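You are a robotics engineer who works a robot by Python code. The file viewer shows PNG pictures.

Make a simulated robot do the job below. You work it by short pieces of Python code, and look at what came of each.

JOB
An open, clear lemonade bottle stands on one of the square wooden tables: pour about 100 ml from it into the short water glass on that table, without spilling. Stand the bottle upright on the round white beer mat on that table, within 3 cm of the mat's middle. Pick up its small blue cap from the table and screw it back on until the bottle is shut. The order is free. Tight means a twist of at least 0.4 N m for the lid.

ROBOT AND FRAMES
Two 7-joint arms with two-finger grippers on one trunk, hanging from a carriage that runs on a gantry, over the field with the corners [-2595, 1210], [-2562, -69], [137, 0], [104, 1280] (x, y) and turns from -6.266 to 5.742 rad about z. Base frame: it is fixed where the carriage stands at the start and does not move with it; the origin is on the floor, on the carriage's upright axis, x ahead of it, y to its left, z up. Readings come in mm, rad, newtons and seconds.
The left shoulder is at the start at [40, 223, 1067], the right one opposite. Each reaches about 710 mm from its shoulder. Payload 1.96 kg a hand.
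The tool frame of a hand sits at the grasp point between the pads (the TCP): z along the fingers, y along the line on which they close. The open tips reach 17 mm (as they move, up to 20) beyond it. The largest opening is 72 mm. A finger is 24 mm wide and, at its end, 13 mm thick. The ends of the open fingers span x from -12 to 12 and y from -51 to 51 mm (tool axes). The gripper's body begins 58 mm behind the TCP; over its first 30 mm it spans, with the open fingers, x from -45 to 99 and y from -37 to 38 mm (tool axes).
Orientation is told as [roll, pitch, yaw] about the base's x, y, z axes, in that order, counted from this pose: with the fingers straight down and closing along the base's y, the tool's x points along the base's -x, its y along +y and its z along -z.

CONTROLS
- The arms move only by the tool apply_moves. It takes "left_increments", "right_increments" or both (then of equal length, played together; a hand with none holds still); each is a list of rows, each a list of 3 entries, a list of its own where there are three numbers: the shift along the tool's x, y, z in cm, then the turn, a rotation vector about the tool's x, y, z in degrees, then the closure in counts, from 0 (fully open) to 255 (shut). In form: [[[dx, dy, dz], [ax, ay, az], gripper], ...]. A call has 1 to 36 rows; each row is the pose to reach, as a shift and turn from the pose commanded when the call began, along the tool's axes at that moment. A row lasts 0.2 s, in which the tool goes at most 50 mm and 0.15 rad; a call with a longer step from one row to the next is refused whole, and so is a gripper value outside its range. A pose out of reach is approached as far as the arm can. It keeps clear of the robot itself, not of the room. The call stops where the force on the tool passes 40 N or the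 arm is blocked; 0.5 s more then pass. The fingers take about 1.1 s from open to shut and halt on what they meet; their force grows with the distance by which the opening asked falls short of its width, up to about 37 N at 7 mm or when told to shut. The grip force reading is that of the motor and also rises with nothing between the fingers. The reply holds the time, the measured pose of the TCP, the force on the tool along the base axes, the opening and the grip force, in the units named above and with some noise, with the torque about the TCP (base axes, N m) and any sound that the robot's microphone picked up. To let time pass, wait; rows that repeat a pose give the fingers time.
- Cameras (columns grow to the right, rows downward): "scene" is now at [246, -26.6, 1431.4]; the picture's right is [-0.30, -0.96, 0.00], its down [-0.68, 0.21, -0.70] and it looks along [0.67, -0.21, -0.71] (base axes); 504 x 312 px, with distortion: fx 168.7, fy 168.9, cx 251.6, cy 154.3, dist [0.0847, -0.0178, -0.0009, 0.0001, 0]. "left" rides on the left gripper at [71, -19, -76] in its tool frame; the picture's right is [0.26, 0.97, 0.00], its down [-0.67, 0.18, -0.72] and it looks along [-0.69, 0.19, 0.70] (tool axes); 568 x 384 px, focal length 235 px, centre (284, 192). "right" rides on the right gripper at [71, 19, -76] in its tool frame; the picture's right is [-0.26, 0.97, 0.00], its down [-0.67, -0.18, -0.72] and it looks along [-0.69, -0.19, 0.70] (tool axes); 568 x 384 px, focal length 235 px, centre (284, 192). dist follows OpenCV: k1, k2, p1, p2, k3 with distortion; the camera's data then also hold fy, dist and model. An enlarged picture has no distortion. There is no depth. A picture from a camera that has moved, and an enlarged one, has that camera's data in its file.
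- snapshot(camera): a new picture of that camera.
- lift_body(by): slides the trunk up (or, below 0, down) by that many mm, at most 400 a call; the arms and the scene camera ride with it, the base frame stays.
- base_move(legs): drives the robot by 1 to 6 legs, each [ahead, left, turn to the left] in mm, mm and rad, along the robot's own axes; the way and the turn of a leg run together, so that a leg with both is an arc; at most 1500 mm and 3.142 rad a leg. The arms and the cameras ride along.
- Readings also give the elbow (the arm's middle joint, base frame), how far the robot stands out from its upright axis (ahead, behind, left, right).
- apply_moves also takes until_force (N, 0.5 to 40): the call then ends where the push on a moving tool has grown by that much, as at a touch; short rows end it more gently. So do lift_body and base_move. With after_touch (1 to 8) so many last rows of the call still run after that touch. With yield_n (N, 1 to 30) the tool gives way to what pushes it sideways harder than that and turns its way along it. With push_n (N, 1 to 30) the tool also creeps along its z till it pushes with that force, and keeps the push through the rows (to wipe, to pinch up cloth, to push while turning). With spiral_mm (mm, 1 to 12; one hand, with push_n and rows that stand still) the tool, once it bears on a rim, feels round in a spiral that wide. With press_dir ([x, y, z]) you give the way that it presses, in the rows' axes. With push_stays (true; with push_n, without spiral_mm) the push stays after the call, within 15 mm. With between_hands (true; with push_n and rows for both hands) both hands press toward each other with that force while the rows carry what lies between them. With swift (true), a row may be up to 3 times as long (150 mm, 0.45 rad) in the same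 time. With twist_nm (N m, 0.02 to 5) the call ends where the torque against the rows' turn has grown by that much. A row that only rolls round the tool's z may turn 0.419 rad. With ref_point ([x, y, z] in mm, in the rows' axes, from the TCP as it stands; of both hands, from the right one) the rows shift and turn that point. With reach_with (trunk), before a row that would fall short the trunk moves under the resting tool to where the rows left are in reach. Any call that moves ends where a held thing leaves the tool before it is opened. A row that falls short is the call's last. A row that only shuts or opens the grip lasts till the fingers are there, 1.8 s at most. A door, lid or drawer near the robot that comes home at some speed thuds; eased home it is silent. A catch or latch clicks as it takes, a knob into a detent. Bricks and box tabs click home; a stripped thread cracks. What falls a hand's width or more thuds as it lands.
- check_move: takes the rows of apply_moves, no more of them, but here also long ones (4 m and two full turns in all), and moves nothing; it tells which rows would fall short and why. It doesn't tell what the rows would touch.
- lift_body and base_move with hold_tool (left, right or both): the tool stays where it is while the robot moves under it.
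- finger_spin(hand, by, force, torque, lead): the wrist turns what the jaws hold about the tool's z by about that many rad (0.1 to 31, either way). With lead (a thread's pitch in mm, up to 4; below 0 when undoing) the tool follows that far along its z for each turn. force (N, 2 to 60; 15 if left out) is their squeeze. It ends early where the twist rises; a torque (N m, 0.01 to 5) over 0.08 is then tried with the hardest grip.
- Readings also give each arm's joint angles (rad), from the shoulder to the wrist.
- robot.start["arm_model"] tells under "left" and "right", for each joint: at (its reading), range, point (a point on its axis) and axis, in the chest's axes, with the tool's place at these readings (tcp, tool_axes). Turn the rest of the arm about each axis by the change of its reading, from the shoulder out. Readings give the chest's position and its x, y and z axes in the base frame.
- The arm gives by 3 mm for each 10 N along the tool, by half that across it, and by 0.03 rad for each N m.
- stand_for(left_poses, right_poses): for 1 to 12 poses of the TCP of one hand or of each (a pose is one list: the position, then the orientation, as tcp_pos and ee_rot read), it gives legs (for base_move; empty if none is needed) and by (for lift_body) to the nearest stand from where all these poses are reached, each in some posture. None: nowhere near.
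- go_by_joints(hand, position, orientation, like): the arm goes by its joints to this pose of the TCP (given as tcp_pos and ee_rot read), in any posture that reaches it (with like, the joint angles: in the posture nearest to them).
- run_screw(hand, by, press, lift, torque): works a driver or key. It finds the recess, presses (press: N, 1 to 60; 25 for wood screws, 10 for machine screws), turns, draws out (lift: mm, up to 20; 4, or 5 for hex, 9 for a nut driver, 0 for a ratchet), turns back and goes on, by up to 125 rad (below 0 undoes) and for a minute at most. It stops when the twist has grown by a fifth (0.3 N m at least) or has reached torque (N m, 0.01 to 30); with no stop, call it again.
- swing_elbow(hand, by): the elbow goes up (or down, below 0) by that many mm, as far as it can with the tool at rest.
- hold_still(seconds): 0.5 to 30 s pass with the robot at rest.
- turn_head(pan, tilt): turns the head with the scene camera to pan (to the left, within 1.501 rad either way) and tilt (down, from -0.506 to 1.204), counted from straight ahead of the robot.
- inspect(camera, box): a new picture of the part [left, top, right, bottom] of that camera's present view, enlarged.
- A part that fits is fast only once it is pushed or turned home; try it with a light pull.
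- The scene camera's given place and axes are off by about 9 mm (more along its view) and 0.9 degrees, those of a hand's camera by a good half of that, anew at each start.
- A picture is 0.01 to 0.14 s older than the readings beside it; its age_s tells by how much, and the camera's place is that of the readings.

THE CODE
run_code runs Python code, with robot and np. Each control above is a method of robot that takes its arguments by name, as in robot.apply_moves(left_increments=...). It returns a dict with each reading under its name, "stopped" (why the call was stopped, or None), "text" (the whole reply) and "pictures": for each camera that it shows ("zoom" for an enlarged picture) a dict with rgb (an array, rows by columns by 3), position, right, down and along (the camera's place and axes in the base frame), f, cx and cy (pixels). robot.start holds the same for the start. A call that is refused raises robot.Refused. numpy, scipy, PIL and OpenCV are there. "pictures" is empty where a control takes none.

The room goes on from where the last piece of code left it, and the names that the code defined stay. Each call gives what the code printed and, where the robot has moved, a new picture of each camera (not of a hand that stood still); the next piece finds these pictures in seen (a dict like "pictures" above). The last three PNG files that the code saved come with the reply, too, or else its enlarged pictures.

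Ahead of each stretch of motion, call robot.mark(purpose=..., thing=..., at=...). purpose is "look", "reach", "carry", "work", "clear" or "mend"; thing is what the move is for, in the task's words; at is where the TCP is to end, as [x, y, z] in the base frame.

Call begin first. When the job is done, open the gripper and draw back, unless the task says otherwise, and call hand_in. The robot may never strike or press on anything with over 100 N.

Request:
begin()

```text
The code runs in /workdir/runs/start0.
time_s: 0.0
left_tcp_pos: [424.7, 210.3, 1195.0]
left_ee_rot: [0.0, 0.0, -0.001]
left_ft_force: [0.0, -0.2, 0.0]
left_wrist_torque: [-0.01, 0.01, 0.02]
left_gripper_width: 71.9
left_grip_force: 0.1
left_joint angles: [2.779, -0.012, 0.03, 1.058, 0.01, -1.721, 0.021]
left_elbow: [161.1, 217.5, 1301.5]
right_tcp_pos: [424.2, -137.9, 1196.6]
right_ee_rot: [0.002, -0.001, -0.001]
right_ft_force: [0.4, 0.0, -0.4]
right_wrist_torque: [-0.03, 0.0, -0.01]
right_gripper_width: 72.0
right_grip_force: 0.1
right_joint angles: [2.723, -0.175, 0.169, 0.939, 0.435, -1.778, -0.201]
right_elbow: [169.1, -172.7, 1289.2]
trunk travel left (down, up): [-390.0, 450.0]
robot x, y, heading: [2.7, -0.7, -0.001]
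stands out: [470.0, 94.0, 274.0, 282.0]
chest position: [-0.7, 0.7, 1066.5]
chest axes: [[1.0, 0.0, 0.0], [0.0, 1.0, 0.0], [0.0, 0.0, 1.0]]
head pan, tilt: [-0.3, 0.791]
at 0 s; pictures: scene, right, left
```

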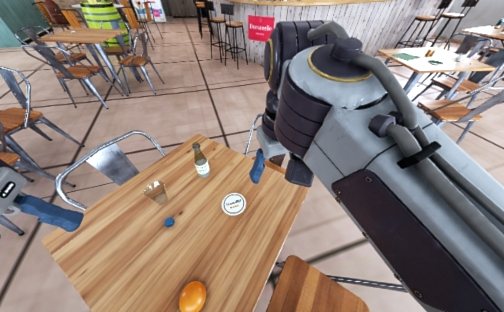

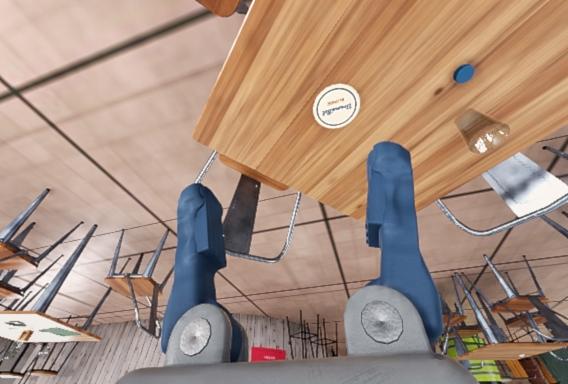

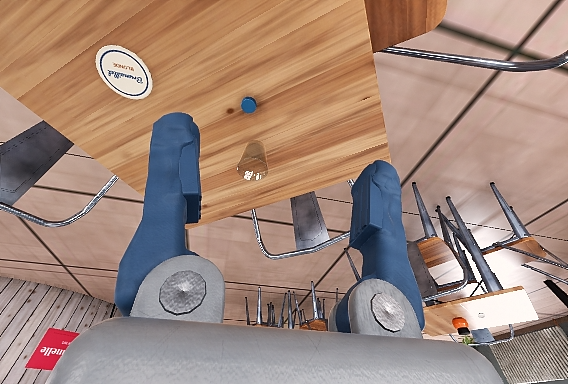

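```python
print(robot.start.keys())
for k,v in robot.start.items():
    if k not in('pictures',): print(k, v)
for c,p in robot.start['pictures'].items():
    print(c,{k:v for k,v in p.items() if k!='rgb'})
z1=robot.inspect(camera='scene',box=[130,130,260,240])
print({k:v for k,v in z1['pictures']['zoom'].items() if k!='rgb'}, z1['pictures']['zoom']['rgb'].shape)
z2=robot.inspect(camera='scene',box=[175,135,225,185])
print(z2['text'])
```

```text
dict_keys(['stopped', 'text', 'time_s', 'left_tcp_pos', 'left_ee_rot', 'left_ft_force', 'left_wrist_torque', 'left_gripper_width', 'left_grip_force', 'left_joint angles', 'left_elbow', 'right_tcp_pos', 'right_ee_rot', 'right_ft_force', 'right_wrist_torque', 'right_gripper_width', 'right_grip_force', 'right_joint angles', 'right_elbow', 'trunk travel left (down, up)', 'robot x, y, heading', 'stands out', 'chest position', 'chest axes', 'head pan, tilt', 'pictures', 'arm_model'])
stopped None
text time_s: 0.0
left_tcp_pos: [424.7, 210.3, 1195.0]
left_ee_rot: [0.0, 0.0, -0.001]
left_ft_force: [0.0, -0.2, 0.0]
left_wrist_torque: [-0.01, 0.01, 0.02]
left_gripper_width: 71.9
left_grip_force: 0.1
left_joint angles: [2.779, -0.012, 0.03, 1.058, 0.01, -1.721, 0.021]
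left_elbow: [161.1, 217.5, 1301.5]
right_tcp_pos: [424.2, -137.9, 1196.6]
right_ee_rot: [0.002, -0.001, -0.001]
right_ft_force: [0.4, 0.0, -0.4]
right_wrist_torque: [-0.03, 0.0, -0.01]
right_gripper_width: 72.0
right_grip_force: 0.1
right_joint angles: [2.723, -0.175, 0.169, 0.939, 0.435, -1.778, -0.201]
right_elbow: [169.1, -172.7, 1289.2]
trunk travel left (down, up): [-390.0, 450.0]
robot x, y, heading: [2.7, -0.7, -0.001]
stands out: [470.0, 94.0, 274.0, 282.0]
chest position: [-0.7, 0.7, 1066.5]
chest axes: [[1.0, 0.0, 0.0], [0.0, 1.0, 0.0], [0.0, 0.0, 1.0]]
head pan, tilt: [-0.3, 0.791]
time_s 0.0
left_tcp_pos [424.7, 210.3, 1195.0]
left_ee_rot [0.0, 0.0, -0.001]
left_ft_force [0.0, -0.2, 0.0]
left_wrist_torque [-0.01, 0.01, 0.02]
left_gripper_width 71.9
left_grip_force 0.1
left_joint angles [2.779, -0.012, 0.03, 1.058, 0.01, -1.721, 0.021]
left_elbow [161.1, 217.5, 1301.5]
right_tcp_pos [424.2, -137.9, 1196.6]
right_ee_rot [0.002, -0.001, -0.001]
right_ft_force [0.4, 0.0, -0.4]
right_wrist_torque [-0.03, 0.0, -0.01]
right_gripper_width 72.0
right_grip_force 0.1
right_joint angles [2.723, -0.175, 0.169, 0.939, 0.435, -1.778, -0.201]
right_elbow [169.1, -172.7, 1289.2]
trunk travel left (down, up) [-390.0, 450.0]
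robot x, y, heading [2.7, -0.7, -0.001]
stands out [470.0, 94.0, 274.0, 282.0]
chest position [-0.7, 0.7, 1066.5]
chest axes [[1.0, 0.0, 0.0], [0.0, 1.0, 0.0], [0.0, 0.0, 1.0]]
head pan, tilt [-0.3, 0.791]
arm_model {'left': {'at': [2.77822, -0.01292, 0.02932, 1.05767, 0.01134, -1.72037, 0.02077], 'range': [[-1.15192, 2.96706], [-0.40143, 2.56563], [-2.56563, 2.56563], [0.03491, 2.51327], [-1.46608, 1.46608], [-2.00713, 2.00713], [-3.00197, 3.00197]], 'point': [[40.0, 157.9, 0.0], [40.0, 222.7, 0.0], [67.8, 221.7, 73.1], [158.5, 218.5, 233.7], [356.0, 212.0, 291.5], [424.6, 210.6, 301.9], [424.6, 210.6, 246.9]], 'axis': [[0.0, -1.0, 0.0], [-0.9347, 0.0, 0.3554], [-0.3554, 0.013, -0.9346], [0.0321, 0.9995, 0.0017], [-0.1489, 0.0031, 0.9888], [-0.0209, -0.9998, 0.0], [0.0, 0.0, 1.0]], 'slides': [False, False, False, False, False, False, False], 'tcp': [424.6, 210.6, 128.9], 'tool_axes': [[-1.0, 0.0001, 0.0], [0.0001, 1.0, 0.0], [0.0, 0.0, -1.0]]}, 'right': {'at': [2.72289, -0.17401, 0.16982, 0.93829, 0.43511, -1.77867, -0.20019], 'range': [[-1.15192, 2.96706], [-0.40143, 2.56563], [-2.56563, 2.56563], [0.03491, 2.51327], [-1.46608, 1.46608], [-2.00713, 2.00713], [-3.00197, 3.00197]], 'point': [[40.0, -157.9, 0.0], [40.0, -222.7, 0.0], [71.3, -209.1, 70.4], [169.0, -172.9, 222.6], [357.9, -123.5, 288.0], [424.4, -137.1, 302.3], [424.4, -137.1, 247.3]], 'axis': [[0.0, -1.0, 0.0], [0.9136, 0.0, -0.4066], [0.4004, 0.1731, 0.8998], [-0.2238, 0.9707, -0.0872], [0.2024, -0.0412, -0.9784], [-0.199, -0.98, 0.0001], [0.0001, -0.0001, -1.0]], 'slides': [False, False, False, False, False, False, False], 'tcp': [424.5, -137.1, 129.3], 'tool_axes': [[-1.0, 0.0001, -0.0001], [0.0001, 1.0, -0.0001], [0.0001, -0.0001, -1.0]]}}
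scene {'position': array([ 246. ,  -26.6, 1431.4]), 'right': array([-0.2956, -0.9553,  0.    ]), 'down': array([-0.6794,  0.2102, -0.703 ]), 'along': array([ 0.6716, -0.2078, -0.7112]), 'f': 168.7, 'cx': 251.6, 'cy': 154.3, 'fy': 168.9, 'dist': array([ 0.0847, -0.0178, -0.0009,  0.0001,  0.    ]), 'model': 'radial', 'age_s': 0.043}
right {'position': array([ 354.3, -118.4, 1272.8]), 'right': array([0.2623, 0.965 , 0.0019]), 'down': array([ 0.6737, -0.1845,  0.7157]), 'along': array([ 0.6909, -0.1864, -0.6984]), 'f': 235.0, 'cx': 284.0, 'cy': 192.0, 'age_s': 0.032}
left {'position': array([ 353.7,  191.4, 1271.3]), 'right': array([-0.2617,  0.9652, -0.    ]), 'down': array([0.6751, 0.1831, 0.7147]), 'along': array([ 0.6898,  0.187 , -0.6995]), 'f': 235.0, 'cx': 284.0, 'cy': 192.0, 'age_s': 0.041}
{'position': array([ 246. ,  -26.6, 1431.4]), 'right': array([-0.2956, -0.9553,  0.    ]), 'down': array([-0.6794,  0.2102, -0.703 ]), 'along': array([ 0.6716, -0.2078, -0.7112]), 'f': 487.3, 'cx': 409.0, 'cy': 69.8, 'age_s': 0.043} (313, 504, 3)
6.28 times; it has an f, cx and cy of its own
at 0 s; pictures: 002_zoom.png, 003_zoom.png
```

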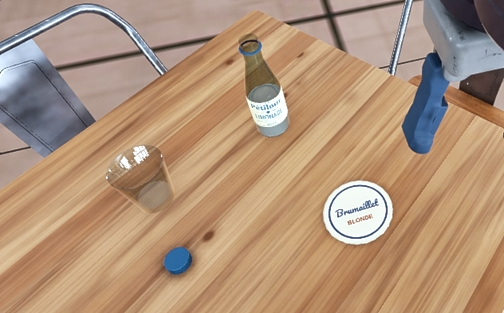

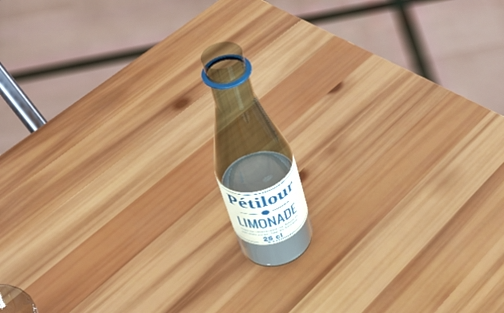

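```python
import cv2
from PIL import Image
from scipy.spatial.transform import Rotation as Rot
def Z(cam,box):
    return robot.inspect(camera=cam,box=[int(b) for b in box])['pictures']['zoom']
def save(p,name,s=2,grid=0):
    im=p['rgb'] if isinstance(p,dict) else p
    im=cv2.resize(im,None,fx=s,fy=s,interpolation=cv2.INTER_CUBIC)
    Image.fromarray(im).save(name)
def ray(p,u,v):
    if 'dist' in p and p.get('dist') is not None:
        K=np.array([[p['f'],0,p['cx']],[0,p.get('fy',p['f']),p['cy']],[0,0,1]])
        x,y=cv2.undistortPoints(np.array([[[u,v]]],float),K,np.array(p['dist']))[0,0]
    else:
        x=(u-p['cx'])/p['f'];y=(v-p['cy'])/p['f']
    d=p['right']*x+p['down']*y+p['along']
    return np.array(p['position'],float),d/np.linalg.norm(d)
def onz(p,u,v,z):
    o,d=ray(p,u,v); return o+d*(z-o[2])/d[2]
def proj(p,P):
    q=np.array(P,float)-p['position']
    x=q@p['right']/(q@p['along']);y=q@p['down']/(q@p['along'])
    if 'dist' in p and p.get('dist') is not None:
        k1,k2,p1,p2,k3=p['dist'];r2=x*x+y*y;f=1+k1*r2+k2*r2*r2
        x,y=x*f+2*p1*x*y+p2*(r2+2*x*x),y*f+p1*(r2+2*y*y)+2*p2*x*y
    return np.stack([p['f']*x+p['cx'],p.get('fy',p['f'])*y+p['cy']],-1)
def tri(*rays):
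    A=np.zeros((3,3));b=np.zeros(3)
    for o,d in rays:
        M=np.eye(3)-np.outer(d,d);A+=M;b+=M@o
    P=np.linalg.solve(A,b)
    return P,[round(float(np.linalg.norm(np.cross(P-o,d))),1) for o,d in rays]
np.set_printoptions(precision=3,suppress=True)
zs={}
zs['s_gc']=Z('scene',[135,175,195,235])
zs['l_gc']=Z('left',[200,85,300,190])
zs['r_gc']=Z('right',[430,55,530,160])
for k in zs: save(zs[k],k+'.png'); print(k,zs[k]['rgb'].shape,zs[k]['f'])
```

```text
s_gc (313, 504, 3) 899.2
l_gc (384, 568, 3) 859.5
r_gc (384, 568, 3) 859.5
at 0 s; pictures: s_gc.png, l_gc.png, r_gc.png
```

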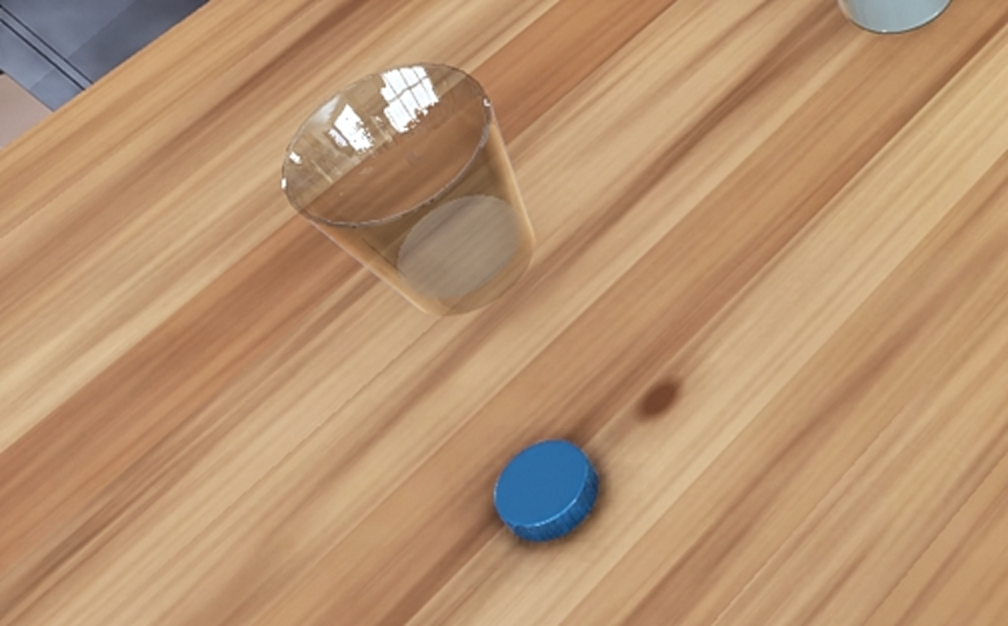

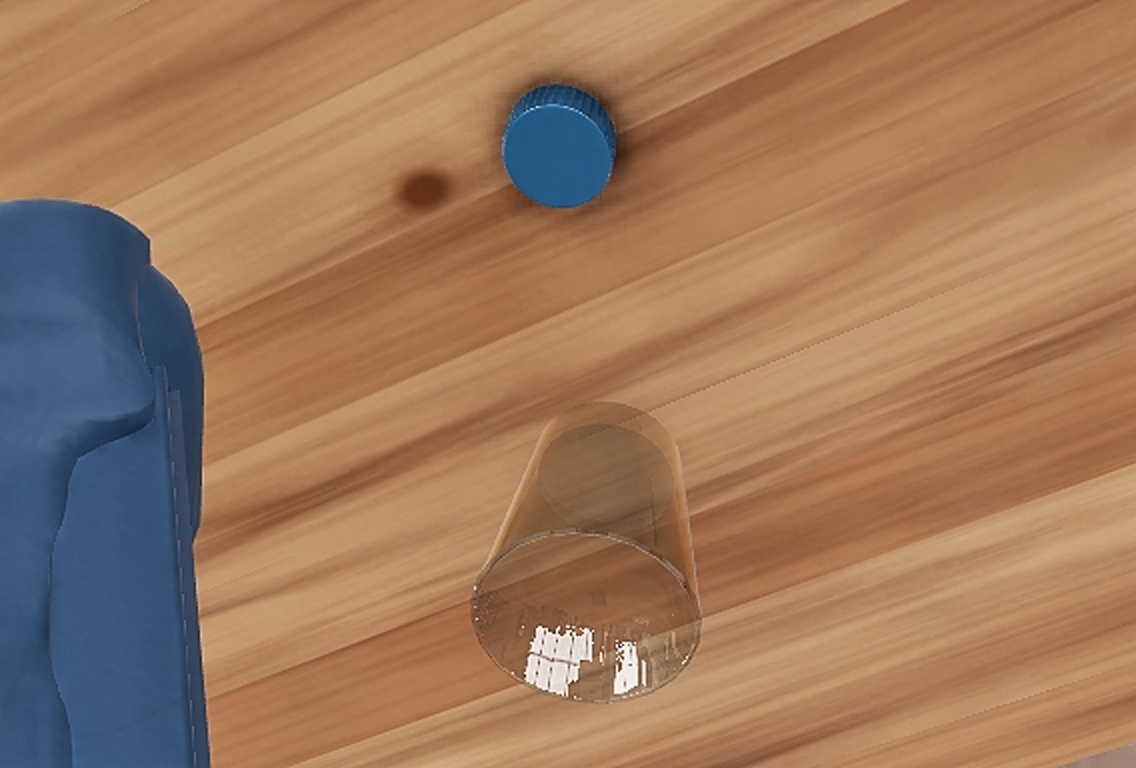

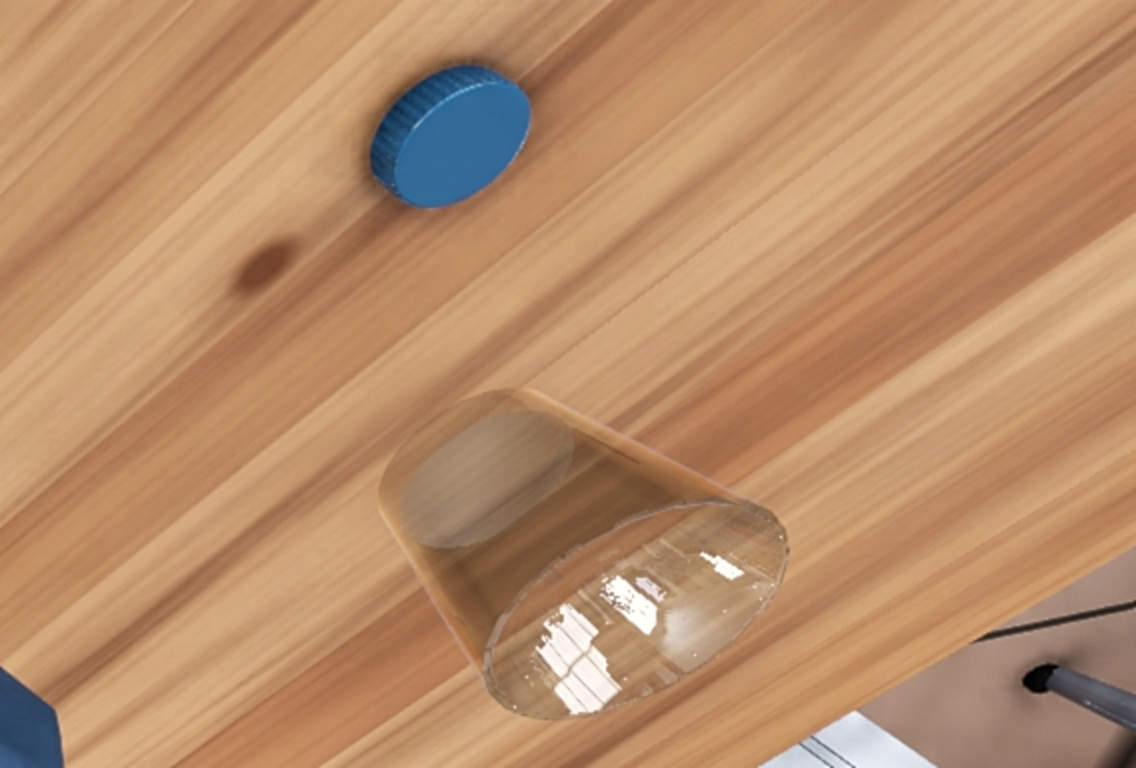

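```python
def r2(p,u,v,s=2): return ray(p,(u+.5)/s-.5,(v+.5)/s-.5)
S,L,R=zs['s_gc'],zs['l_gc'],zs['r_gc']
for n,a,b,c in [('knot',(659,398),(423,189),(263,266)),('captop',(545,483),(558,156),(461,144)),('rim',(388,145),(587,616),(637,610)),('gbot',(459,246),(604,480),(487,479))]:
    print(n,tri(r2(S,*a),r2(L,*b),r2(R,*c)),tri(r2(L,*b),r2(R,*c)))
zs['s_m']=Z('scene',[205,180,260,230])
zs['l_m']=Z('left',[80,30,170,110])
zs['r_m']=Z('right',[295,65,380,145])
for k in ['s_m','l_m','r_m']: save(zs[k],k+'.png')
```

```text
knot (array([629.404, 142.707, 780.754]), [6.5, 7.4, 7.1]) (array([630.581, 139.914, 777.168]), [6.4, 6.4])
captop (array([602.131, 180.737, 791.635]), [5.4, 6.7, 6.6]) (array([602.954, 178.426, 789.09 ]), [6.0, 6.0])
rim (array([712.171, 215.09 , 863.644]), [5.5, 7.2, 5.9]) (array([712.583, 212.707, 861.739]), [5.9, 5.9])
gbot (array([712.108, 214.467, 792.032]), [6.5, 7.1, 6.0]) (array([712.949, 211.832, 789.272]), [5.7, 5.7])
at 0 s; pictures: s_m.png, l_m.png, r_m.png
```

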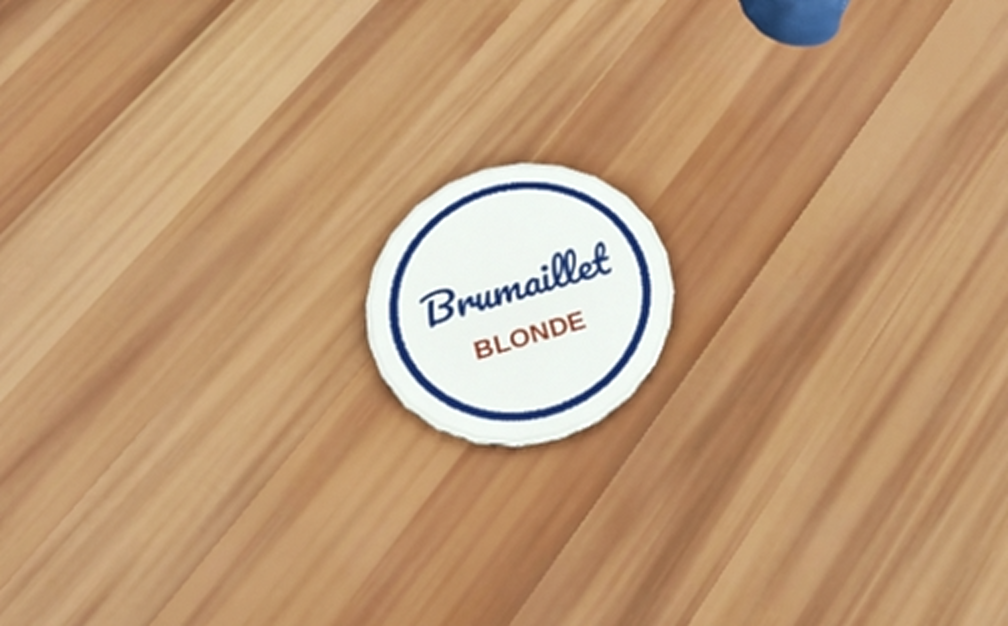

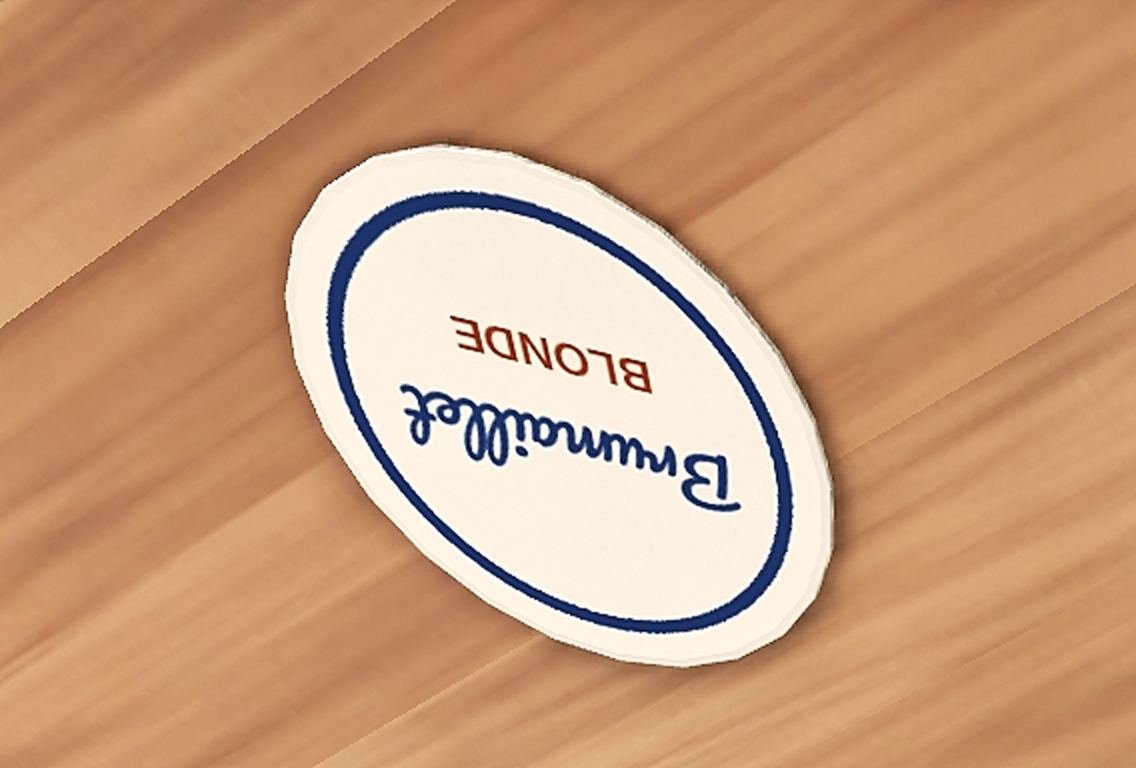

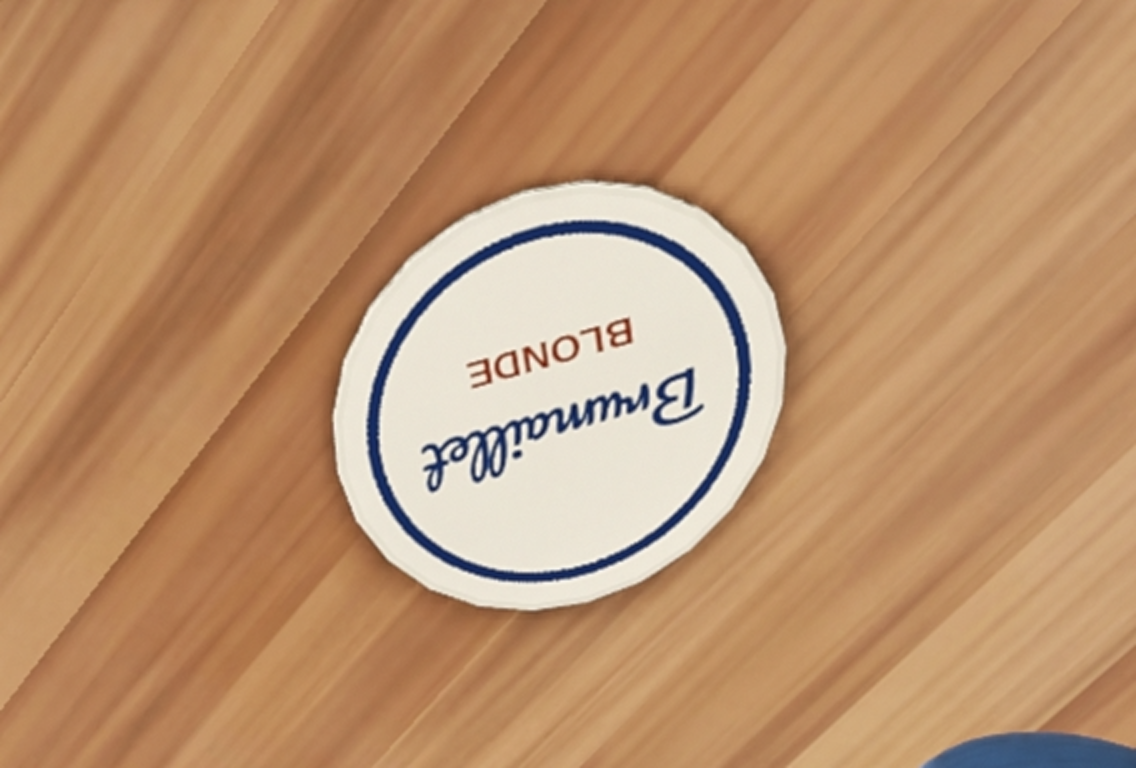

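```python
S,L,R=zs['s_m'],zs['l_m'],zs['r_m']
for n,a,b,c in [('idot',(549,267),(522,452),(517,454)),('mat',(520,301),(560,412),(559,401))]:
    print(n,tri(r2(S,*a),r2(L,*b),r2(R,*c)),tri(r2(L,*b),r2(R,*c)))
zs['s_b']=Z('scene',[175,135,225,185])
save(zs['s_b'],'s_b.png',3)
P0=robot.start['pictures']
save(P0['scene'],'s.png',3)
save(P0['right'],'r.png',2)
```

```text
idot (array([613.083, -76.336, 784.448]), [5.0, 7.0, 8.9]) (array([615.404, -79.761, 781.096]), [7.5, 7.5])
mat (array([601.393, -65.191, 787.669]), [5.9, 7.5, 9.1]) (array([603.792, -69.275, 783.346]), [7.7, 7.7])
at 0 s; pictures: s_b.png, s.png, r.png
```

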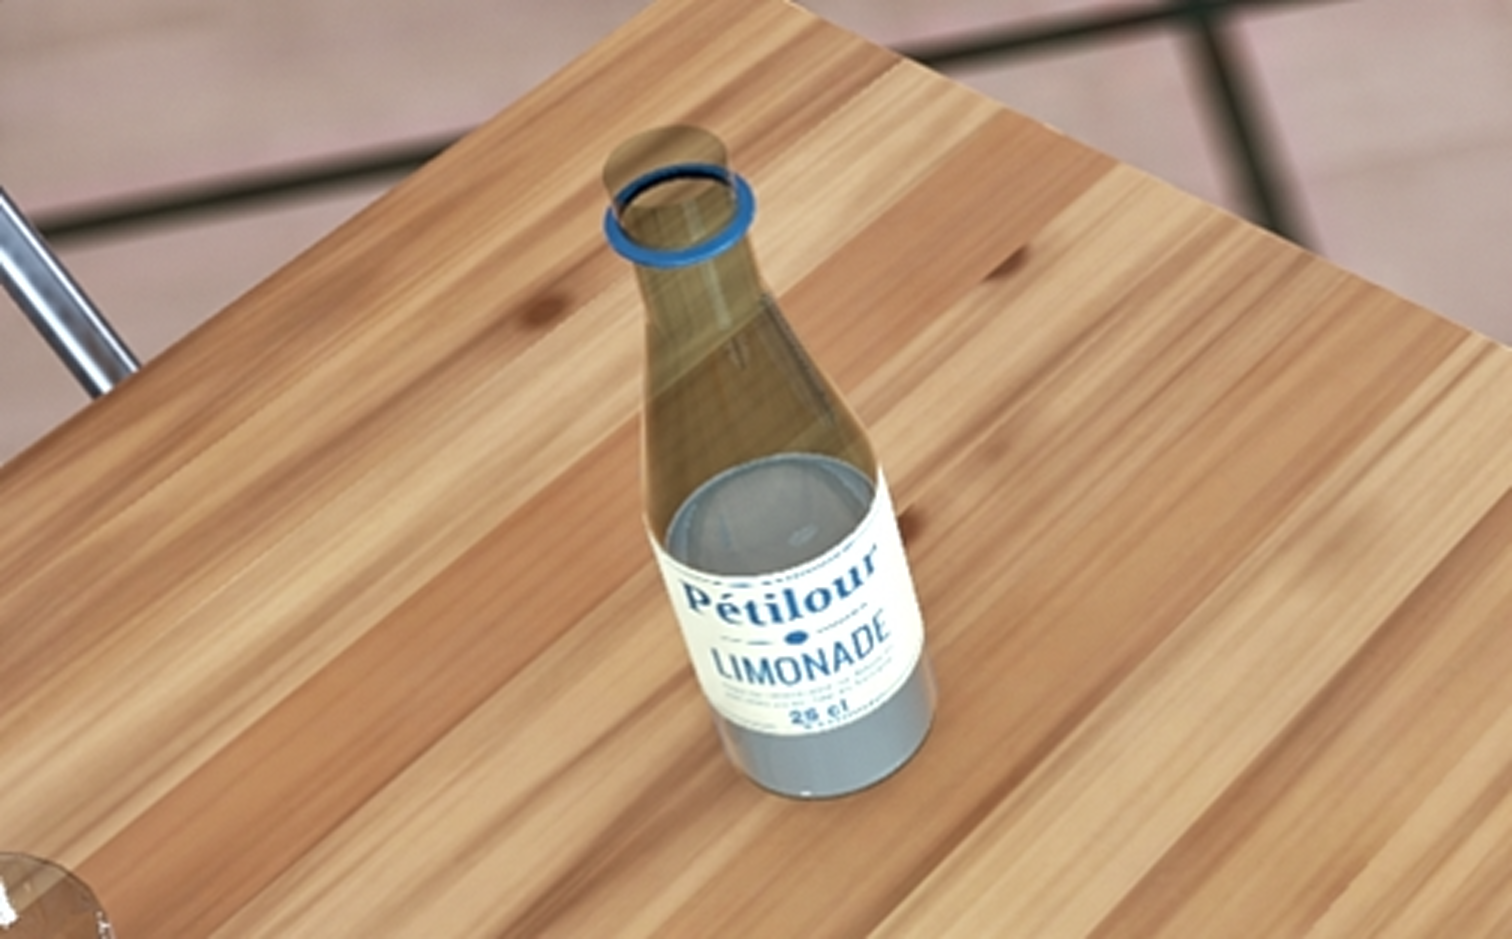

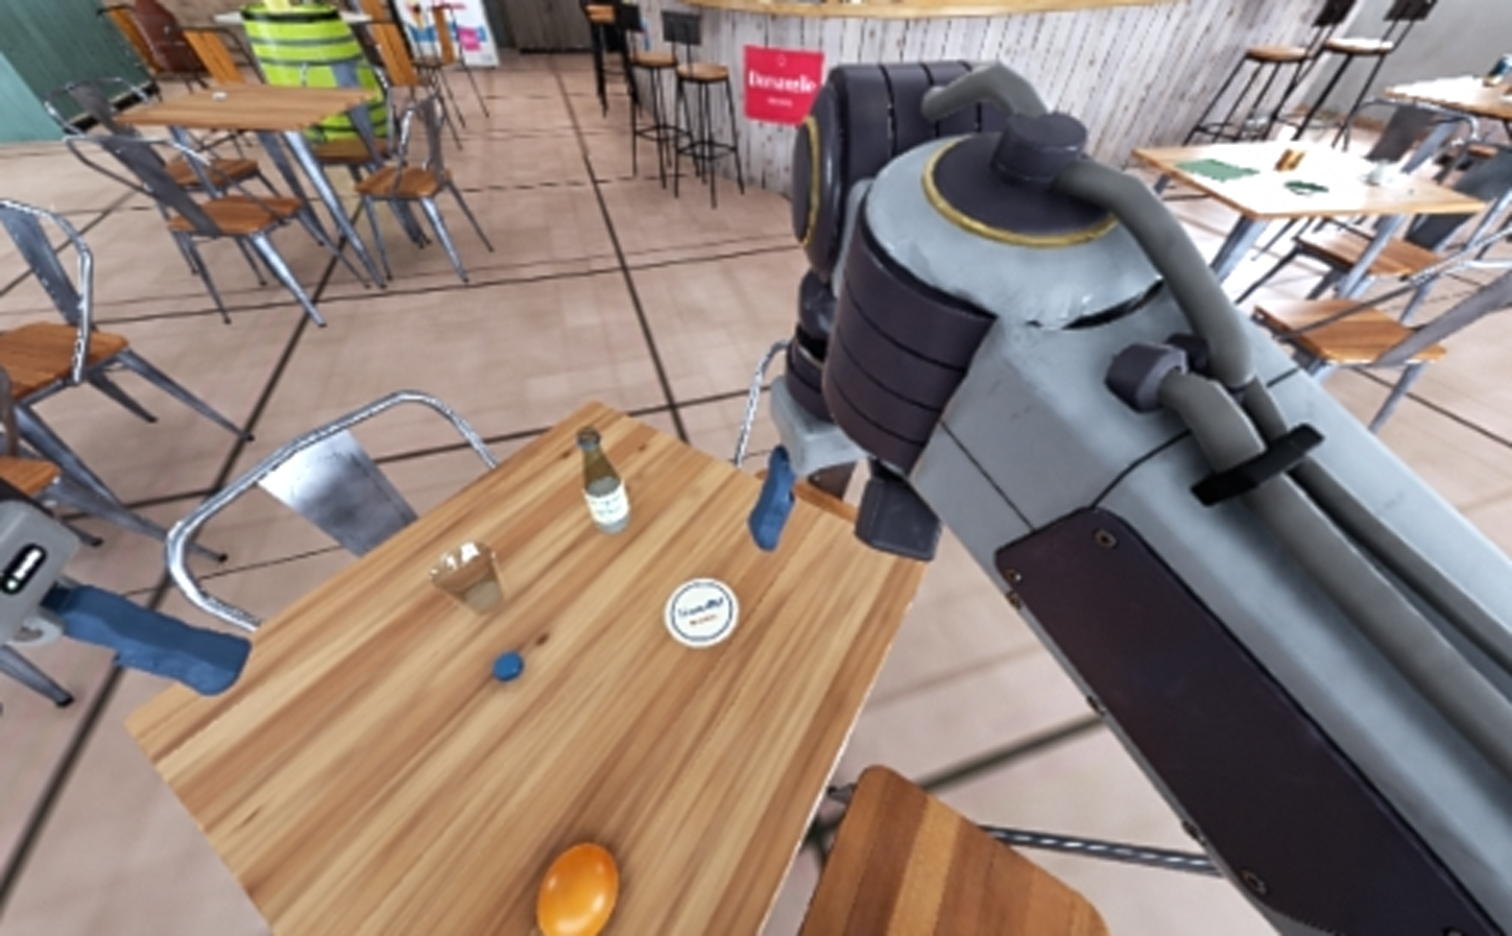

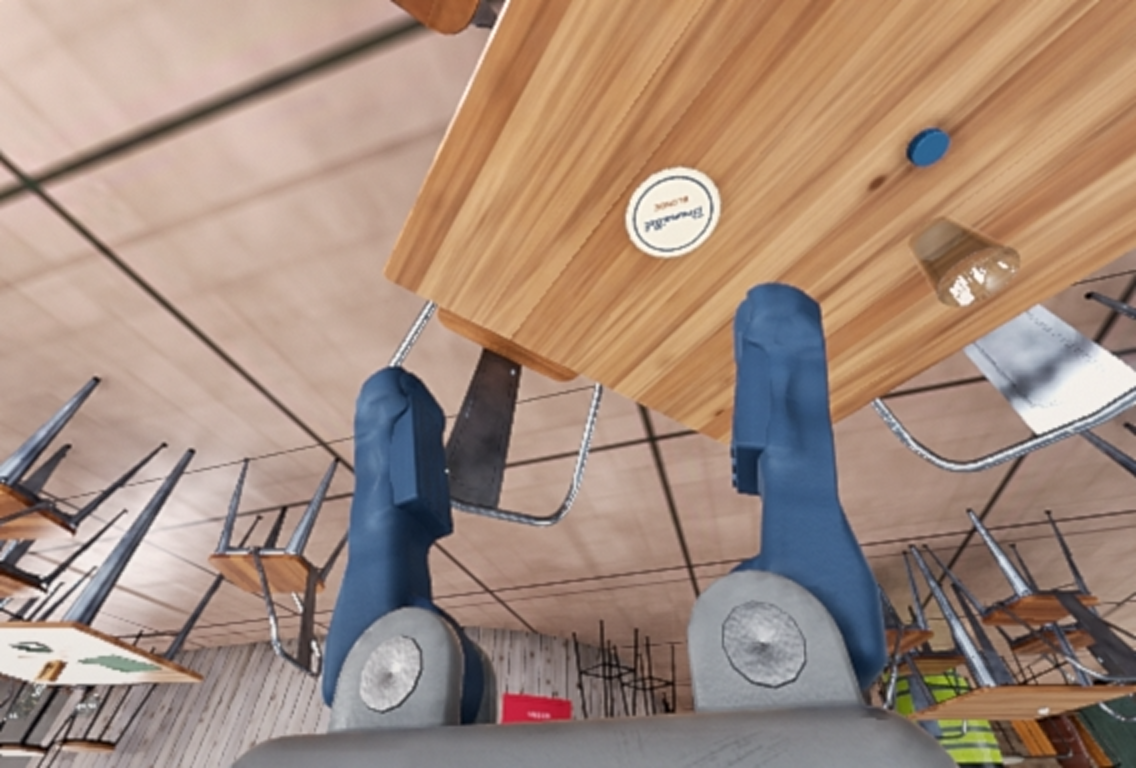

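```python
from scipy.optimize import least_squares
def onzs(p,u,v,z,s): return onz(p,(u+.5)/s-.5,(v+.5)/s-.5,z)
for n,uv in dict(c1=(593,401),c2=(125,722),e1=(925,563),e2=(757,935),e3=(272,935),orange=(578,890),bott=(610,520),mat=(701,612),cap=(508,667),gl=(485,595)).items():
    print(n,onzs(P0['scene'],*uv,780,3))
print(onzs(P0['right'],385,274,780,2))
def circ(pts):
    pts=np.array(pts)[:,:2]
    A=np.c_[2*pts,np.ones(len(pts))];b=(pts**2).sum(1)
    s=np.linalg.lstsq(A,b,rcond=None)[0];r=np.sqrt(s[2]+s[0]**2+s[1]**2)
    return s[:2],r,np.abs(np.linalg.norm(pts-s[:2],axis=1)-r).max()
B=zs['s_b']
bot=[(735,760),(760,786),(810,799),(860,791),(900,767),(930,730),(938,700)]
liq=[(665,535),(685,495),(730,465),(790,453),(840,461),(872,485)]
ring=[(604,225),(620,192),(660,168),(700,163),(740,178),(756,205),(735,245),(700,262),(660,268),(620,254)]
mouth=[(602,172),(615,148),(645,130),(680,123),(715,134),(727,152)]
labt=[(650,535),(680,565),(740,577),(800,562),(850,535),(875,500),(880,470)]
labb=[(712,705),(740,728),(790,736),(850,721),(900,688),(922,650)]
print('bot',circ([onzs(B,*q,780,3) for q in bot]))
for n,pts,zz in [('liq',liq,[850,860,870,880]),('ring',ring,[930,940,950,960]),('mouth',mouth,[950,960,970]),('labt',labt,[860,870,880]),('labb',labb,[800,810])]:
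    for z in zz: print(n,z,circ([onzs(B,*q,z,3) for q in pts]))
```

```text
c1 [1131.301   47.114  780.   ]
c2 [678.395 590.365 780.   ]
e1 [ 586.241 -397.818  780.   ]
e2 [280.719 -38.462 780.   ]
e3 [419.11  376.786 780.   ]
orange [362.029 116.312 780.   ]
bott [808.922  46.49  780.   ]
mat [606.281 -57.993 780.   ]
cap [607.851 190.823 780.   ]
gl [725.539 225.226 780.   ]
[ 598.653 -413.704  780.   ]
bot (array([805.799,  40.332]), np.float64(26.62706809841932), np.float64(0.3204414234280577))
liq 850 (array([808.378,  41.116]), np.float64(26.070137161303077), np.float64(0.3900916750389598))
liq 860 (array([798.705,  39.952]), np.float64(25.62173438937628), np.float64(0.38338215191682323))
liq 870 (array([789.032,  38.787]), np.float64(25.173331617419702), np.float64(0.3766726287727131))
liq 880 (array([779.36 ,  37.622]), np.float64(24.72492884547547), np.float64(0.3699631056488393))
ring 930 (array([836.821,  42.719]), np.float64(17.657477802185937), np.float64(0.7697504541227147))
ring 940 (array([825.037,  41.337]), np.float64(17.30531430396044), np.float64(0.7543984306087559))
ring 950 (array([813.254,  39.954]), np.float64(16.953150805705953), np.float64(0.739046407051088))
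ring 960 (array([801.47 ,  38.571]), np.float64(16.600987307434927), np.float64(0.7236943834843945))
mouth 950 (array([831.724,  41.983]), np.float64(13.786563896188865), np.float64(0.2290484520974463))
mouth 960 (array([819.557,  40.559]), np.float64(13.500179103956762), np.float64(0.22429048673537366))
mouth 970 (array([807.39 ,  39.134]), np.float64(13.213794311808885), np.float64(0.21953252137931933))
labt 860 (array([813.18 ,  40.903]), np.float64(28.29702419138974), np.float64(0.6897985062652374))
labt 870 (array([803.254,  39.722]), np.float64(27.801801506924676), np.float64(0.6777264288042488))
labt 880 (array([793.328,  38.541]), np.float64(27.306578822425067), np.float64(0.6656543513453705))
labb 800 (array([813.02 ,  41.295]), np.float64(28.668126159605336), np.float64(0.44644773496097656))
labb 810 (array([804.039,  40.22 ]), np.float64(28.214085517243323), np.float64(0.4393769757864803))
at 0 s; pictures: none, as the robot has not moved
```

```python
R0=np.diag([-1.,1,-1])
def rpy2R(r): return Rot.from_euler('xyz',r).as_matrix()@R0
def R2rpy(R): return Rot.from_matrix(R@R0.T).as_euler('xyz')
def Rz(a): return Rot.from_euler('z',a,degrees=True).as_matrix()
def Ry(a): return Rot.from_euler('y',a,degrees=True).as_matrix()
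def Rax(ax,a): ax=np.array(ax,float); return Rot.from_rotvec(ax/np.linalg.norm(ax)*np.radians(a)).as_matrix()
def side(phi,th=30): return Rz(phi)@Ry(-(90-th))@R0
print(side(0))
def pose(P,R): return [float(x) for x in list(P)+list(R2rpy(R))]
def pourR(phi,psi,t,th=30):
    ax=np.array([-np.sin(np.radians(psi)),np.cos(np.radians(psi)),0])
    return Rax(ax,t)@side(phi,th)
g=pose([800,35,857],side(15))
pr=pose([780,125,895],pourR(45,125,91))
print(pourR(45,125,91))
m=pose([603,-67,860],side(15))
for kw in [dict(right_poses=[g]),dict(right_poses=[g,pr]),dict(right_poses=[g,pr,m]),
           dict(right_poses=[m],left_poses=[pose([603,-67,985],Rz(-30)@R0),pose([602,180,800],Rz(0)@R0)]),
           dict(right_poses=[g,pr,m],left_poses=[pose([603,-67,985],Rz(-30)@R0),pose([602,180,800],Rz(0)@R0)])]:
    try:
        r=robot.stand_for(**kw); print(r['text'])
    except Exception as e: print(e)
save(Z('scene',[240,130,330,195]),'a.png')
save(Z('scene',[0,160,100,240]),'b.png')
```

```text
[[-0.5    0.     0.866]
 [ 0.     1.     0.   ]
 [-0.866  0.    -0.5  ]]
[[ 0.092 -0.132  0.987]
 [-0.99  -0.114  0.078]
 [ 0.102 -0.985 -0.142]]
legs: [[137.0, 3.5, 0.0], [0.0, 0.0, 0.524]]
by: 0.0
legs: [[135.8, 49.5, 0.0], [0.0, 0.0, 0.524]]
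by: 0.0
legs: [[133.4, 143.8, 0.0], [0.0, 0.0, 0.262]]
by: -100.0
legs: [[137.0, 3.5, 0.0], [0.0, 0.0, -0.524]]
by: 0.0
legs: None
by: None
at 0 s; pictures: scene, a.png, b.png
```

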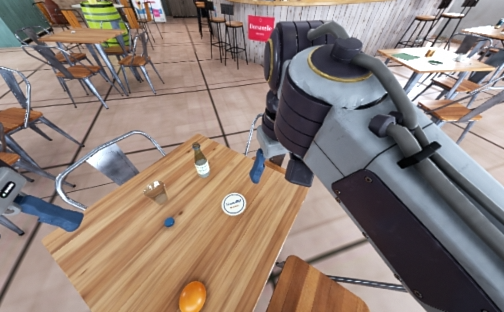

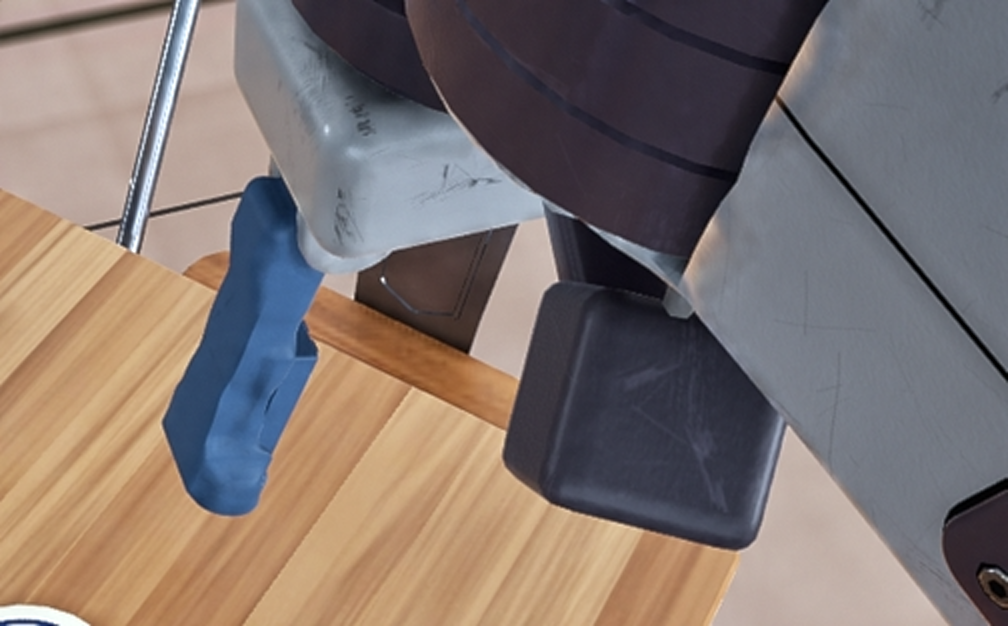

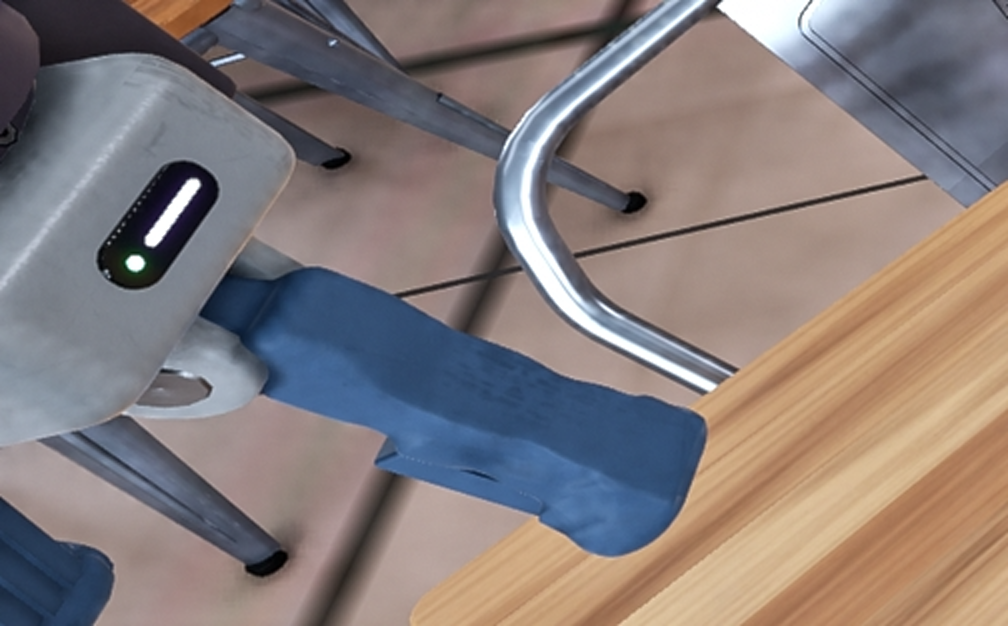

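```python
def toolcam(p,rd,h):
    T=np.array(rd[h+'_tcp_pos']);R=rpy2R(rd[h+'_ee_rot'])
    q=dict(p);q['position']=R.T@(p['position']-T)
    for k in('right','down','along'):q[k]=R.T@p[k]
    return q
def rectify(p,O,U,V,w,h,s):
    a,b=np.meshgrid(np.arange(int(w*s))/s,np.arange(int(h*s))/s)
    P=np.array(O,float)+a[...,None]*np.array(U,float)+b[...,None]*np.array(V,float)
    uv=proj(p,P.reshape(-1,3)).reshape(P.shape[:2]+(2,)).astype(np.float32)
    return cv2.remap(p['rgb'],uv[...,0],uv[...,1],cv2.INTER_CUBIC)
q=toolcam(P0['left'],robot.start,'left')
im=rectify(q,[10,-70,30],[0,1,0],[0,0,-1],140,110,8)
for y in range(-70,71,10): cv2.line(im,((y+70)*8,0),((y+70)*8,880),(255,255,0) if y else (255,0,0),1)
for z in range(-80,31,10): cv2.line(im,(0,(30-z)*8),(1120,(30-z)*8),(255,255,0) if z else (255,0,0),1)
save(im,'a.png',1)
save(Z('left',[320,150,440,300]),'b.png')
save(Z('left',[110,100,230,270]),'c.png')
```

```text
at 0 s; pictures: a.png, b.png, c.png
```

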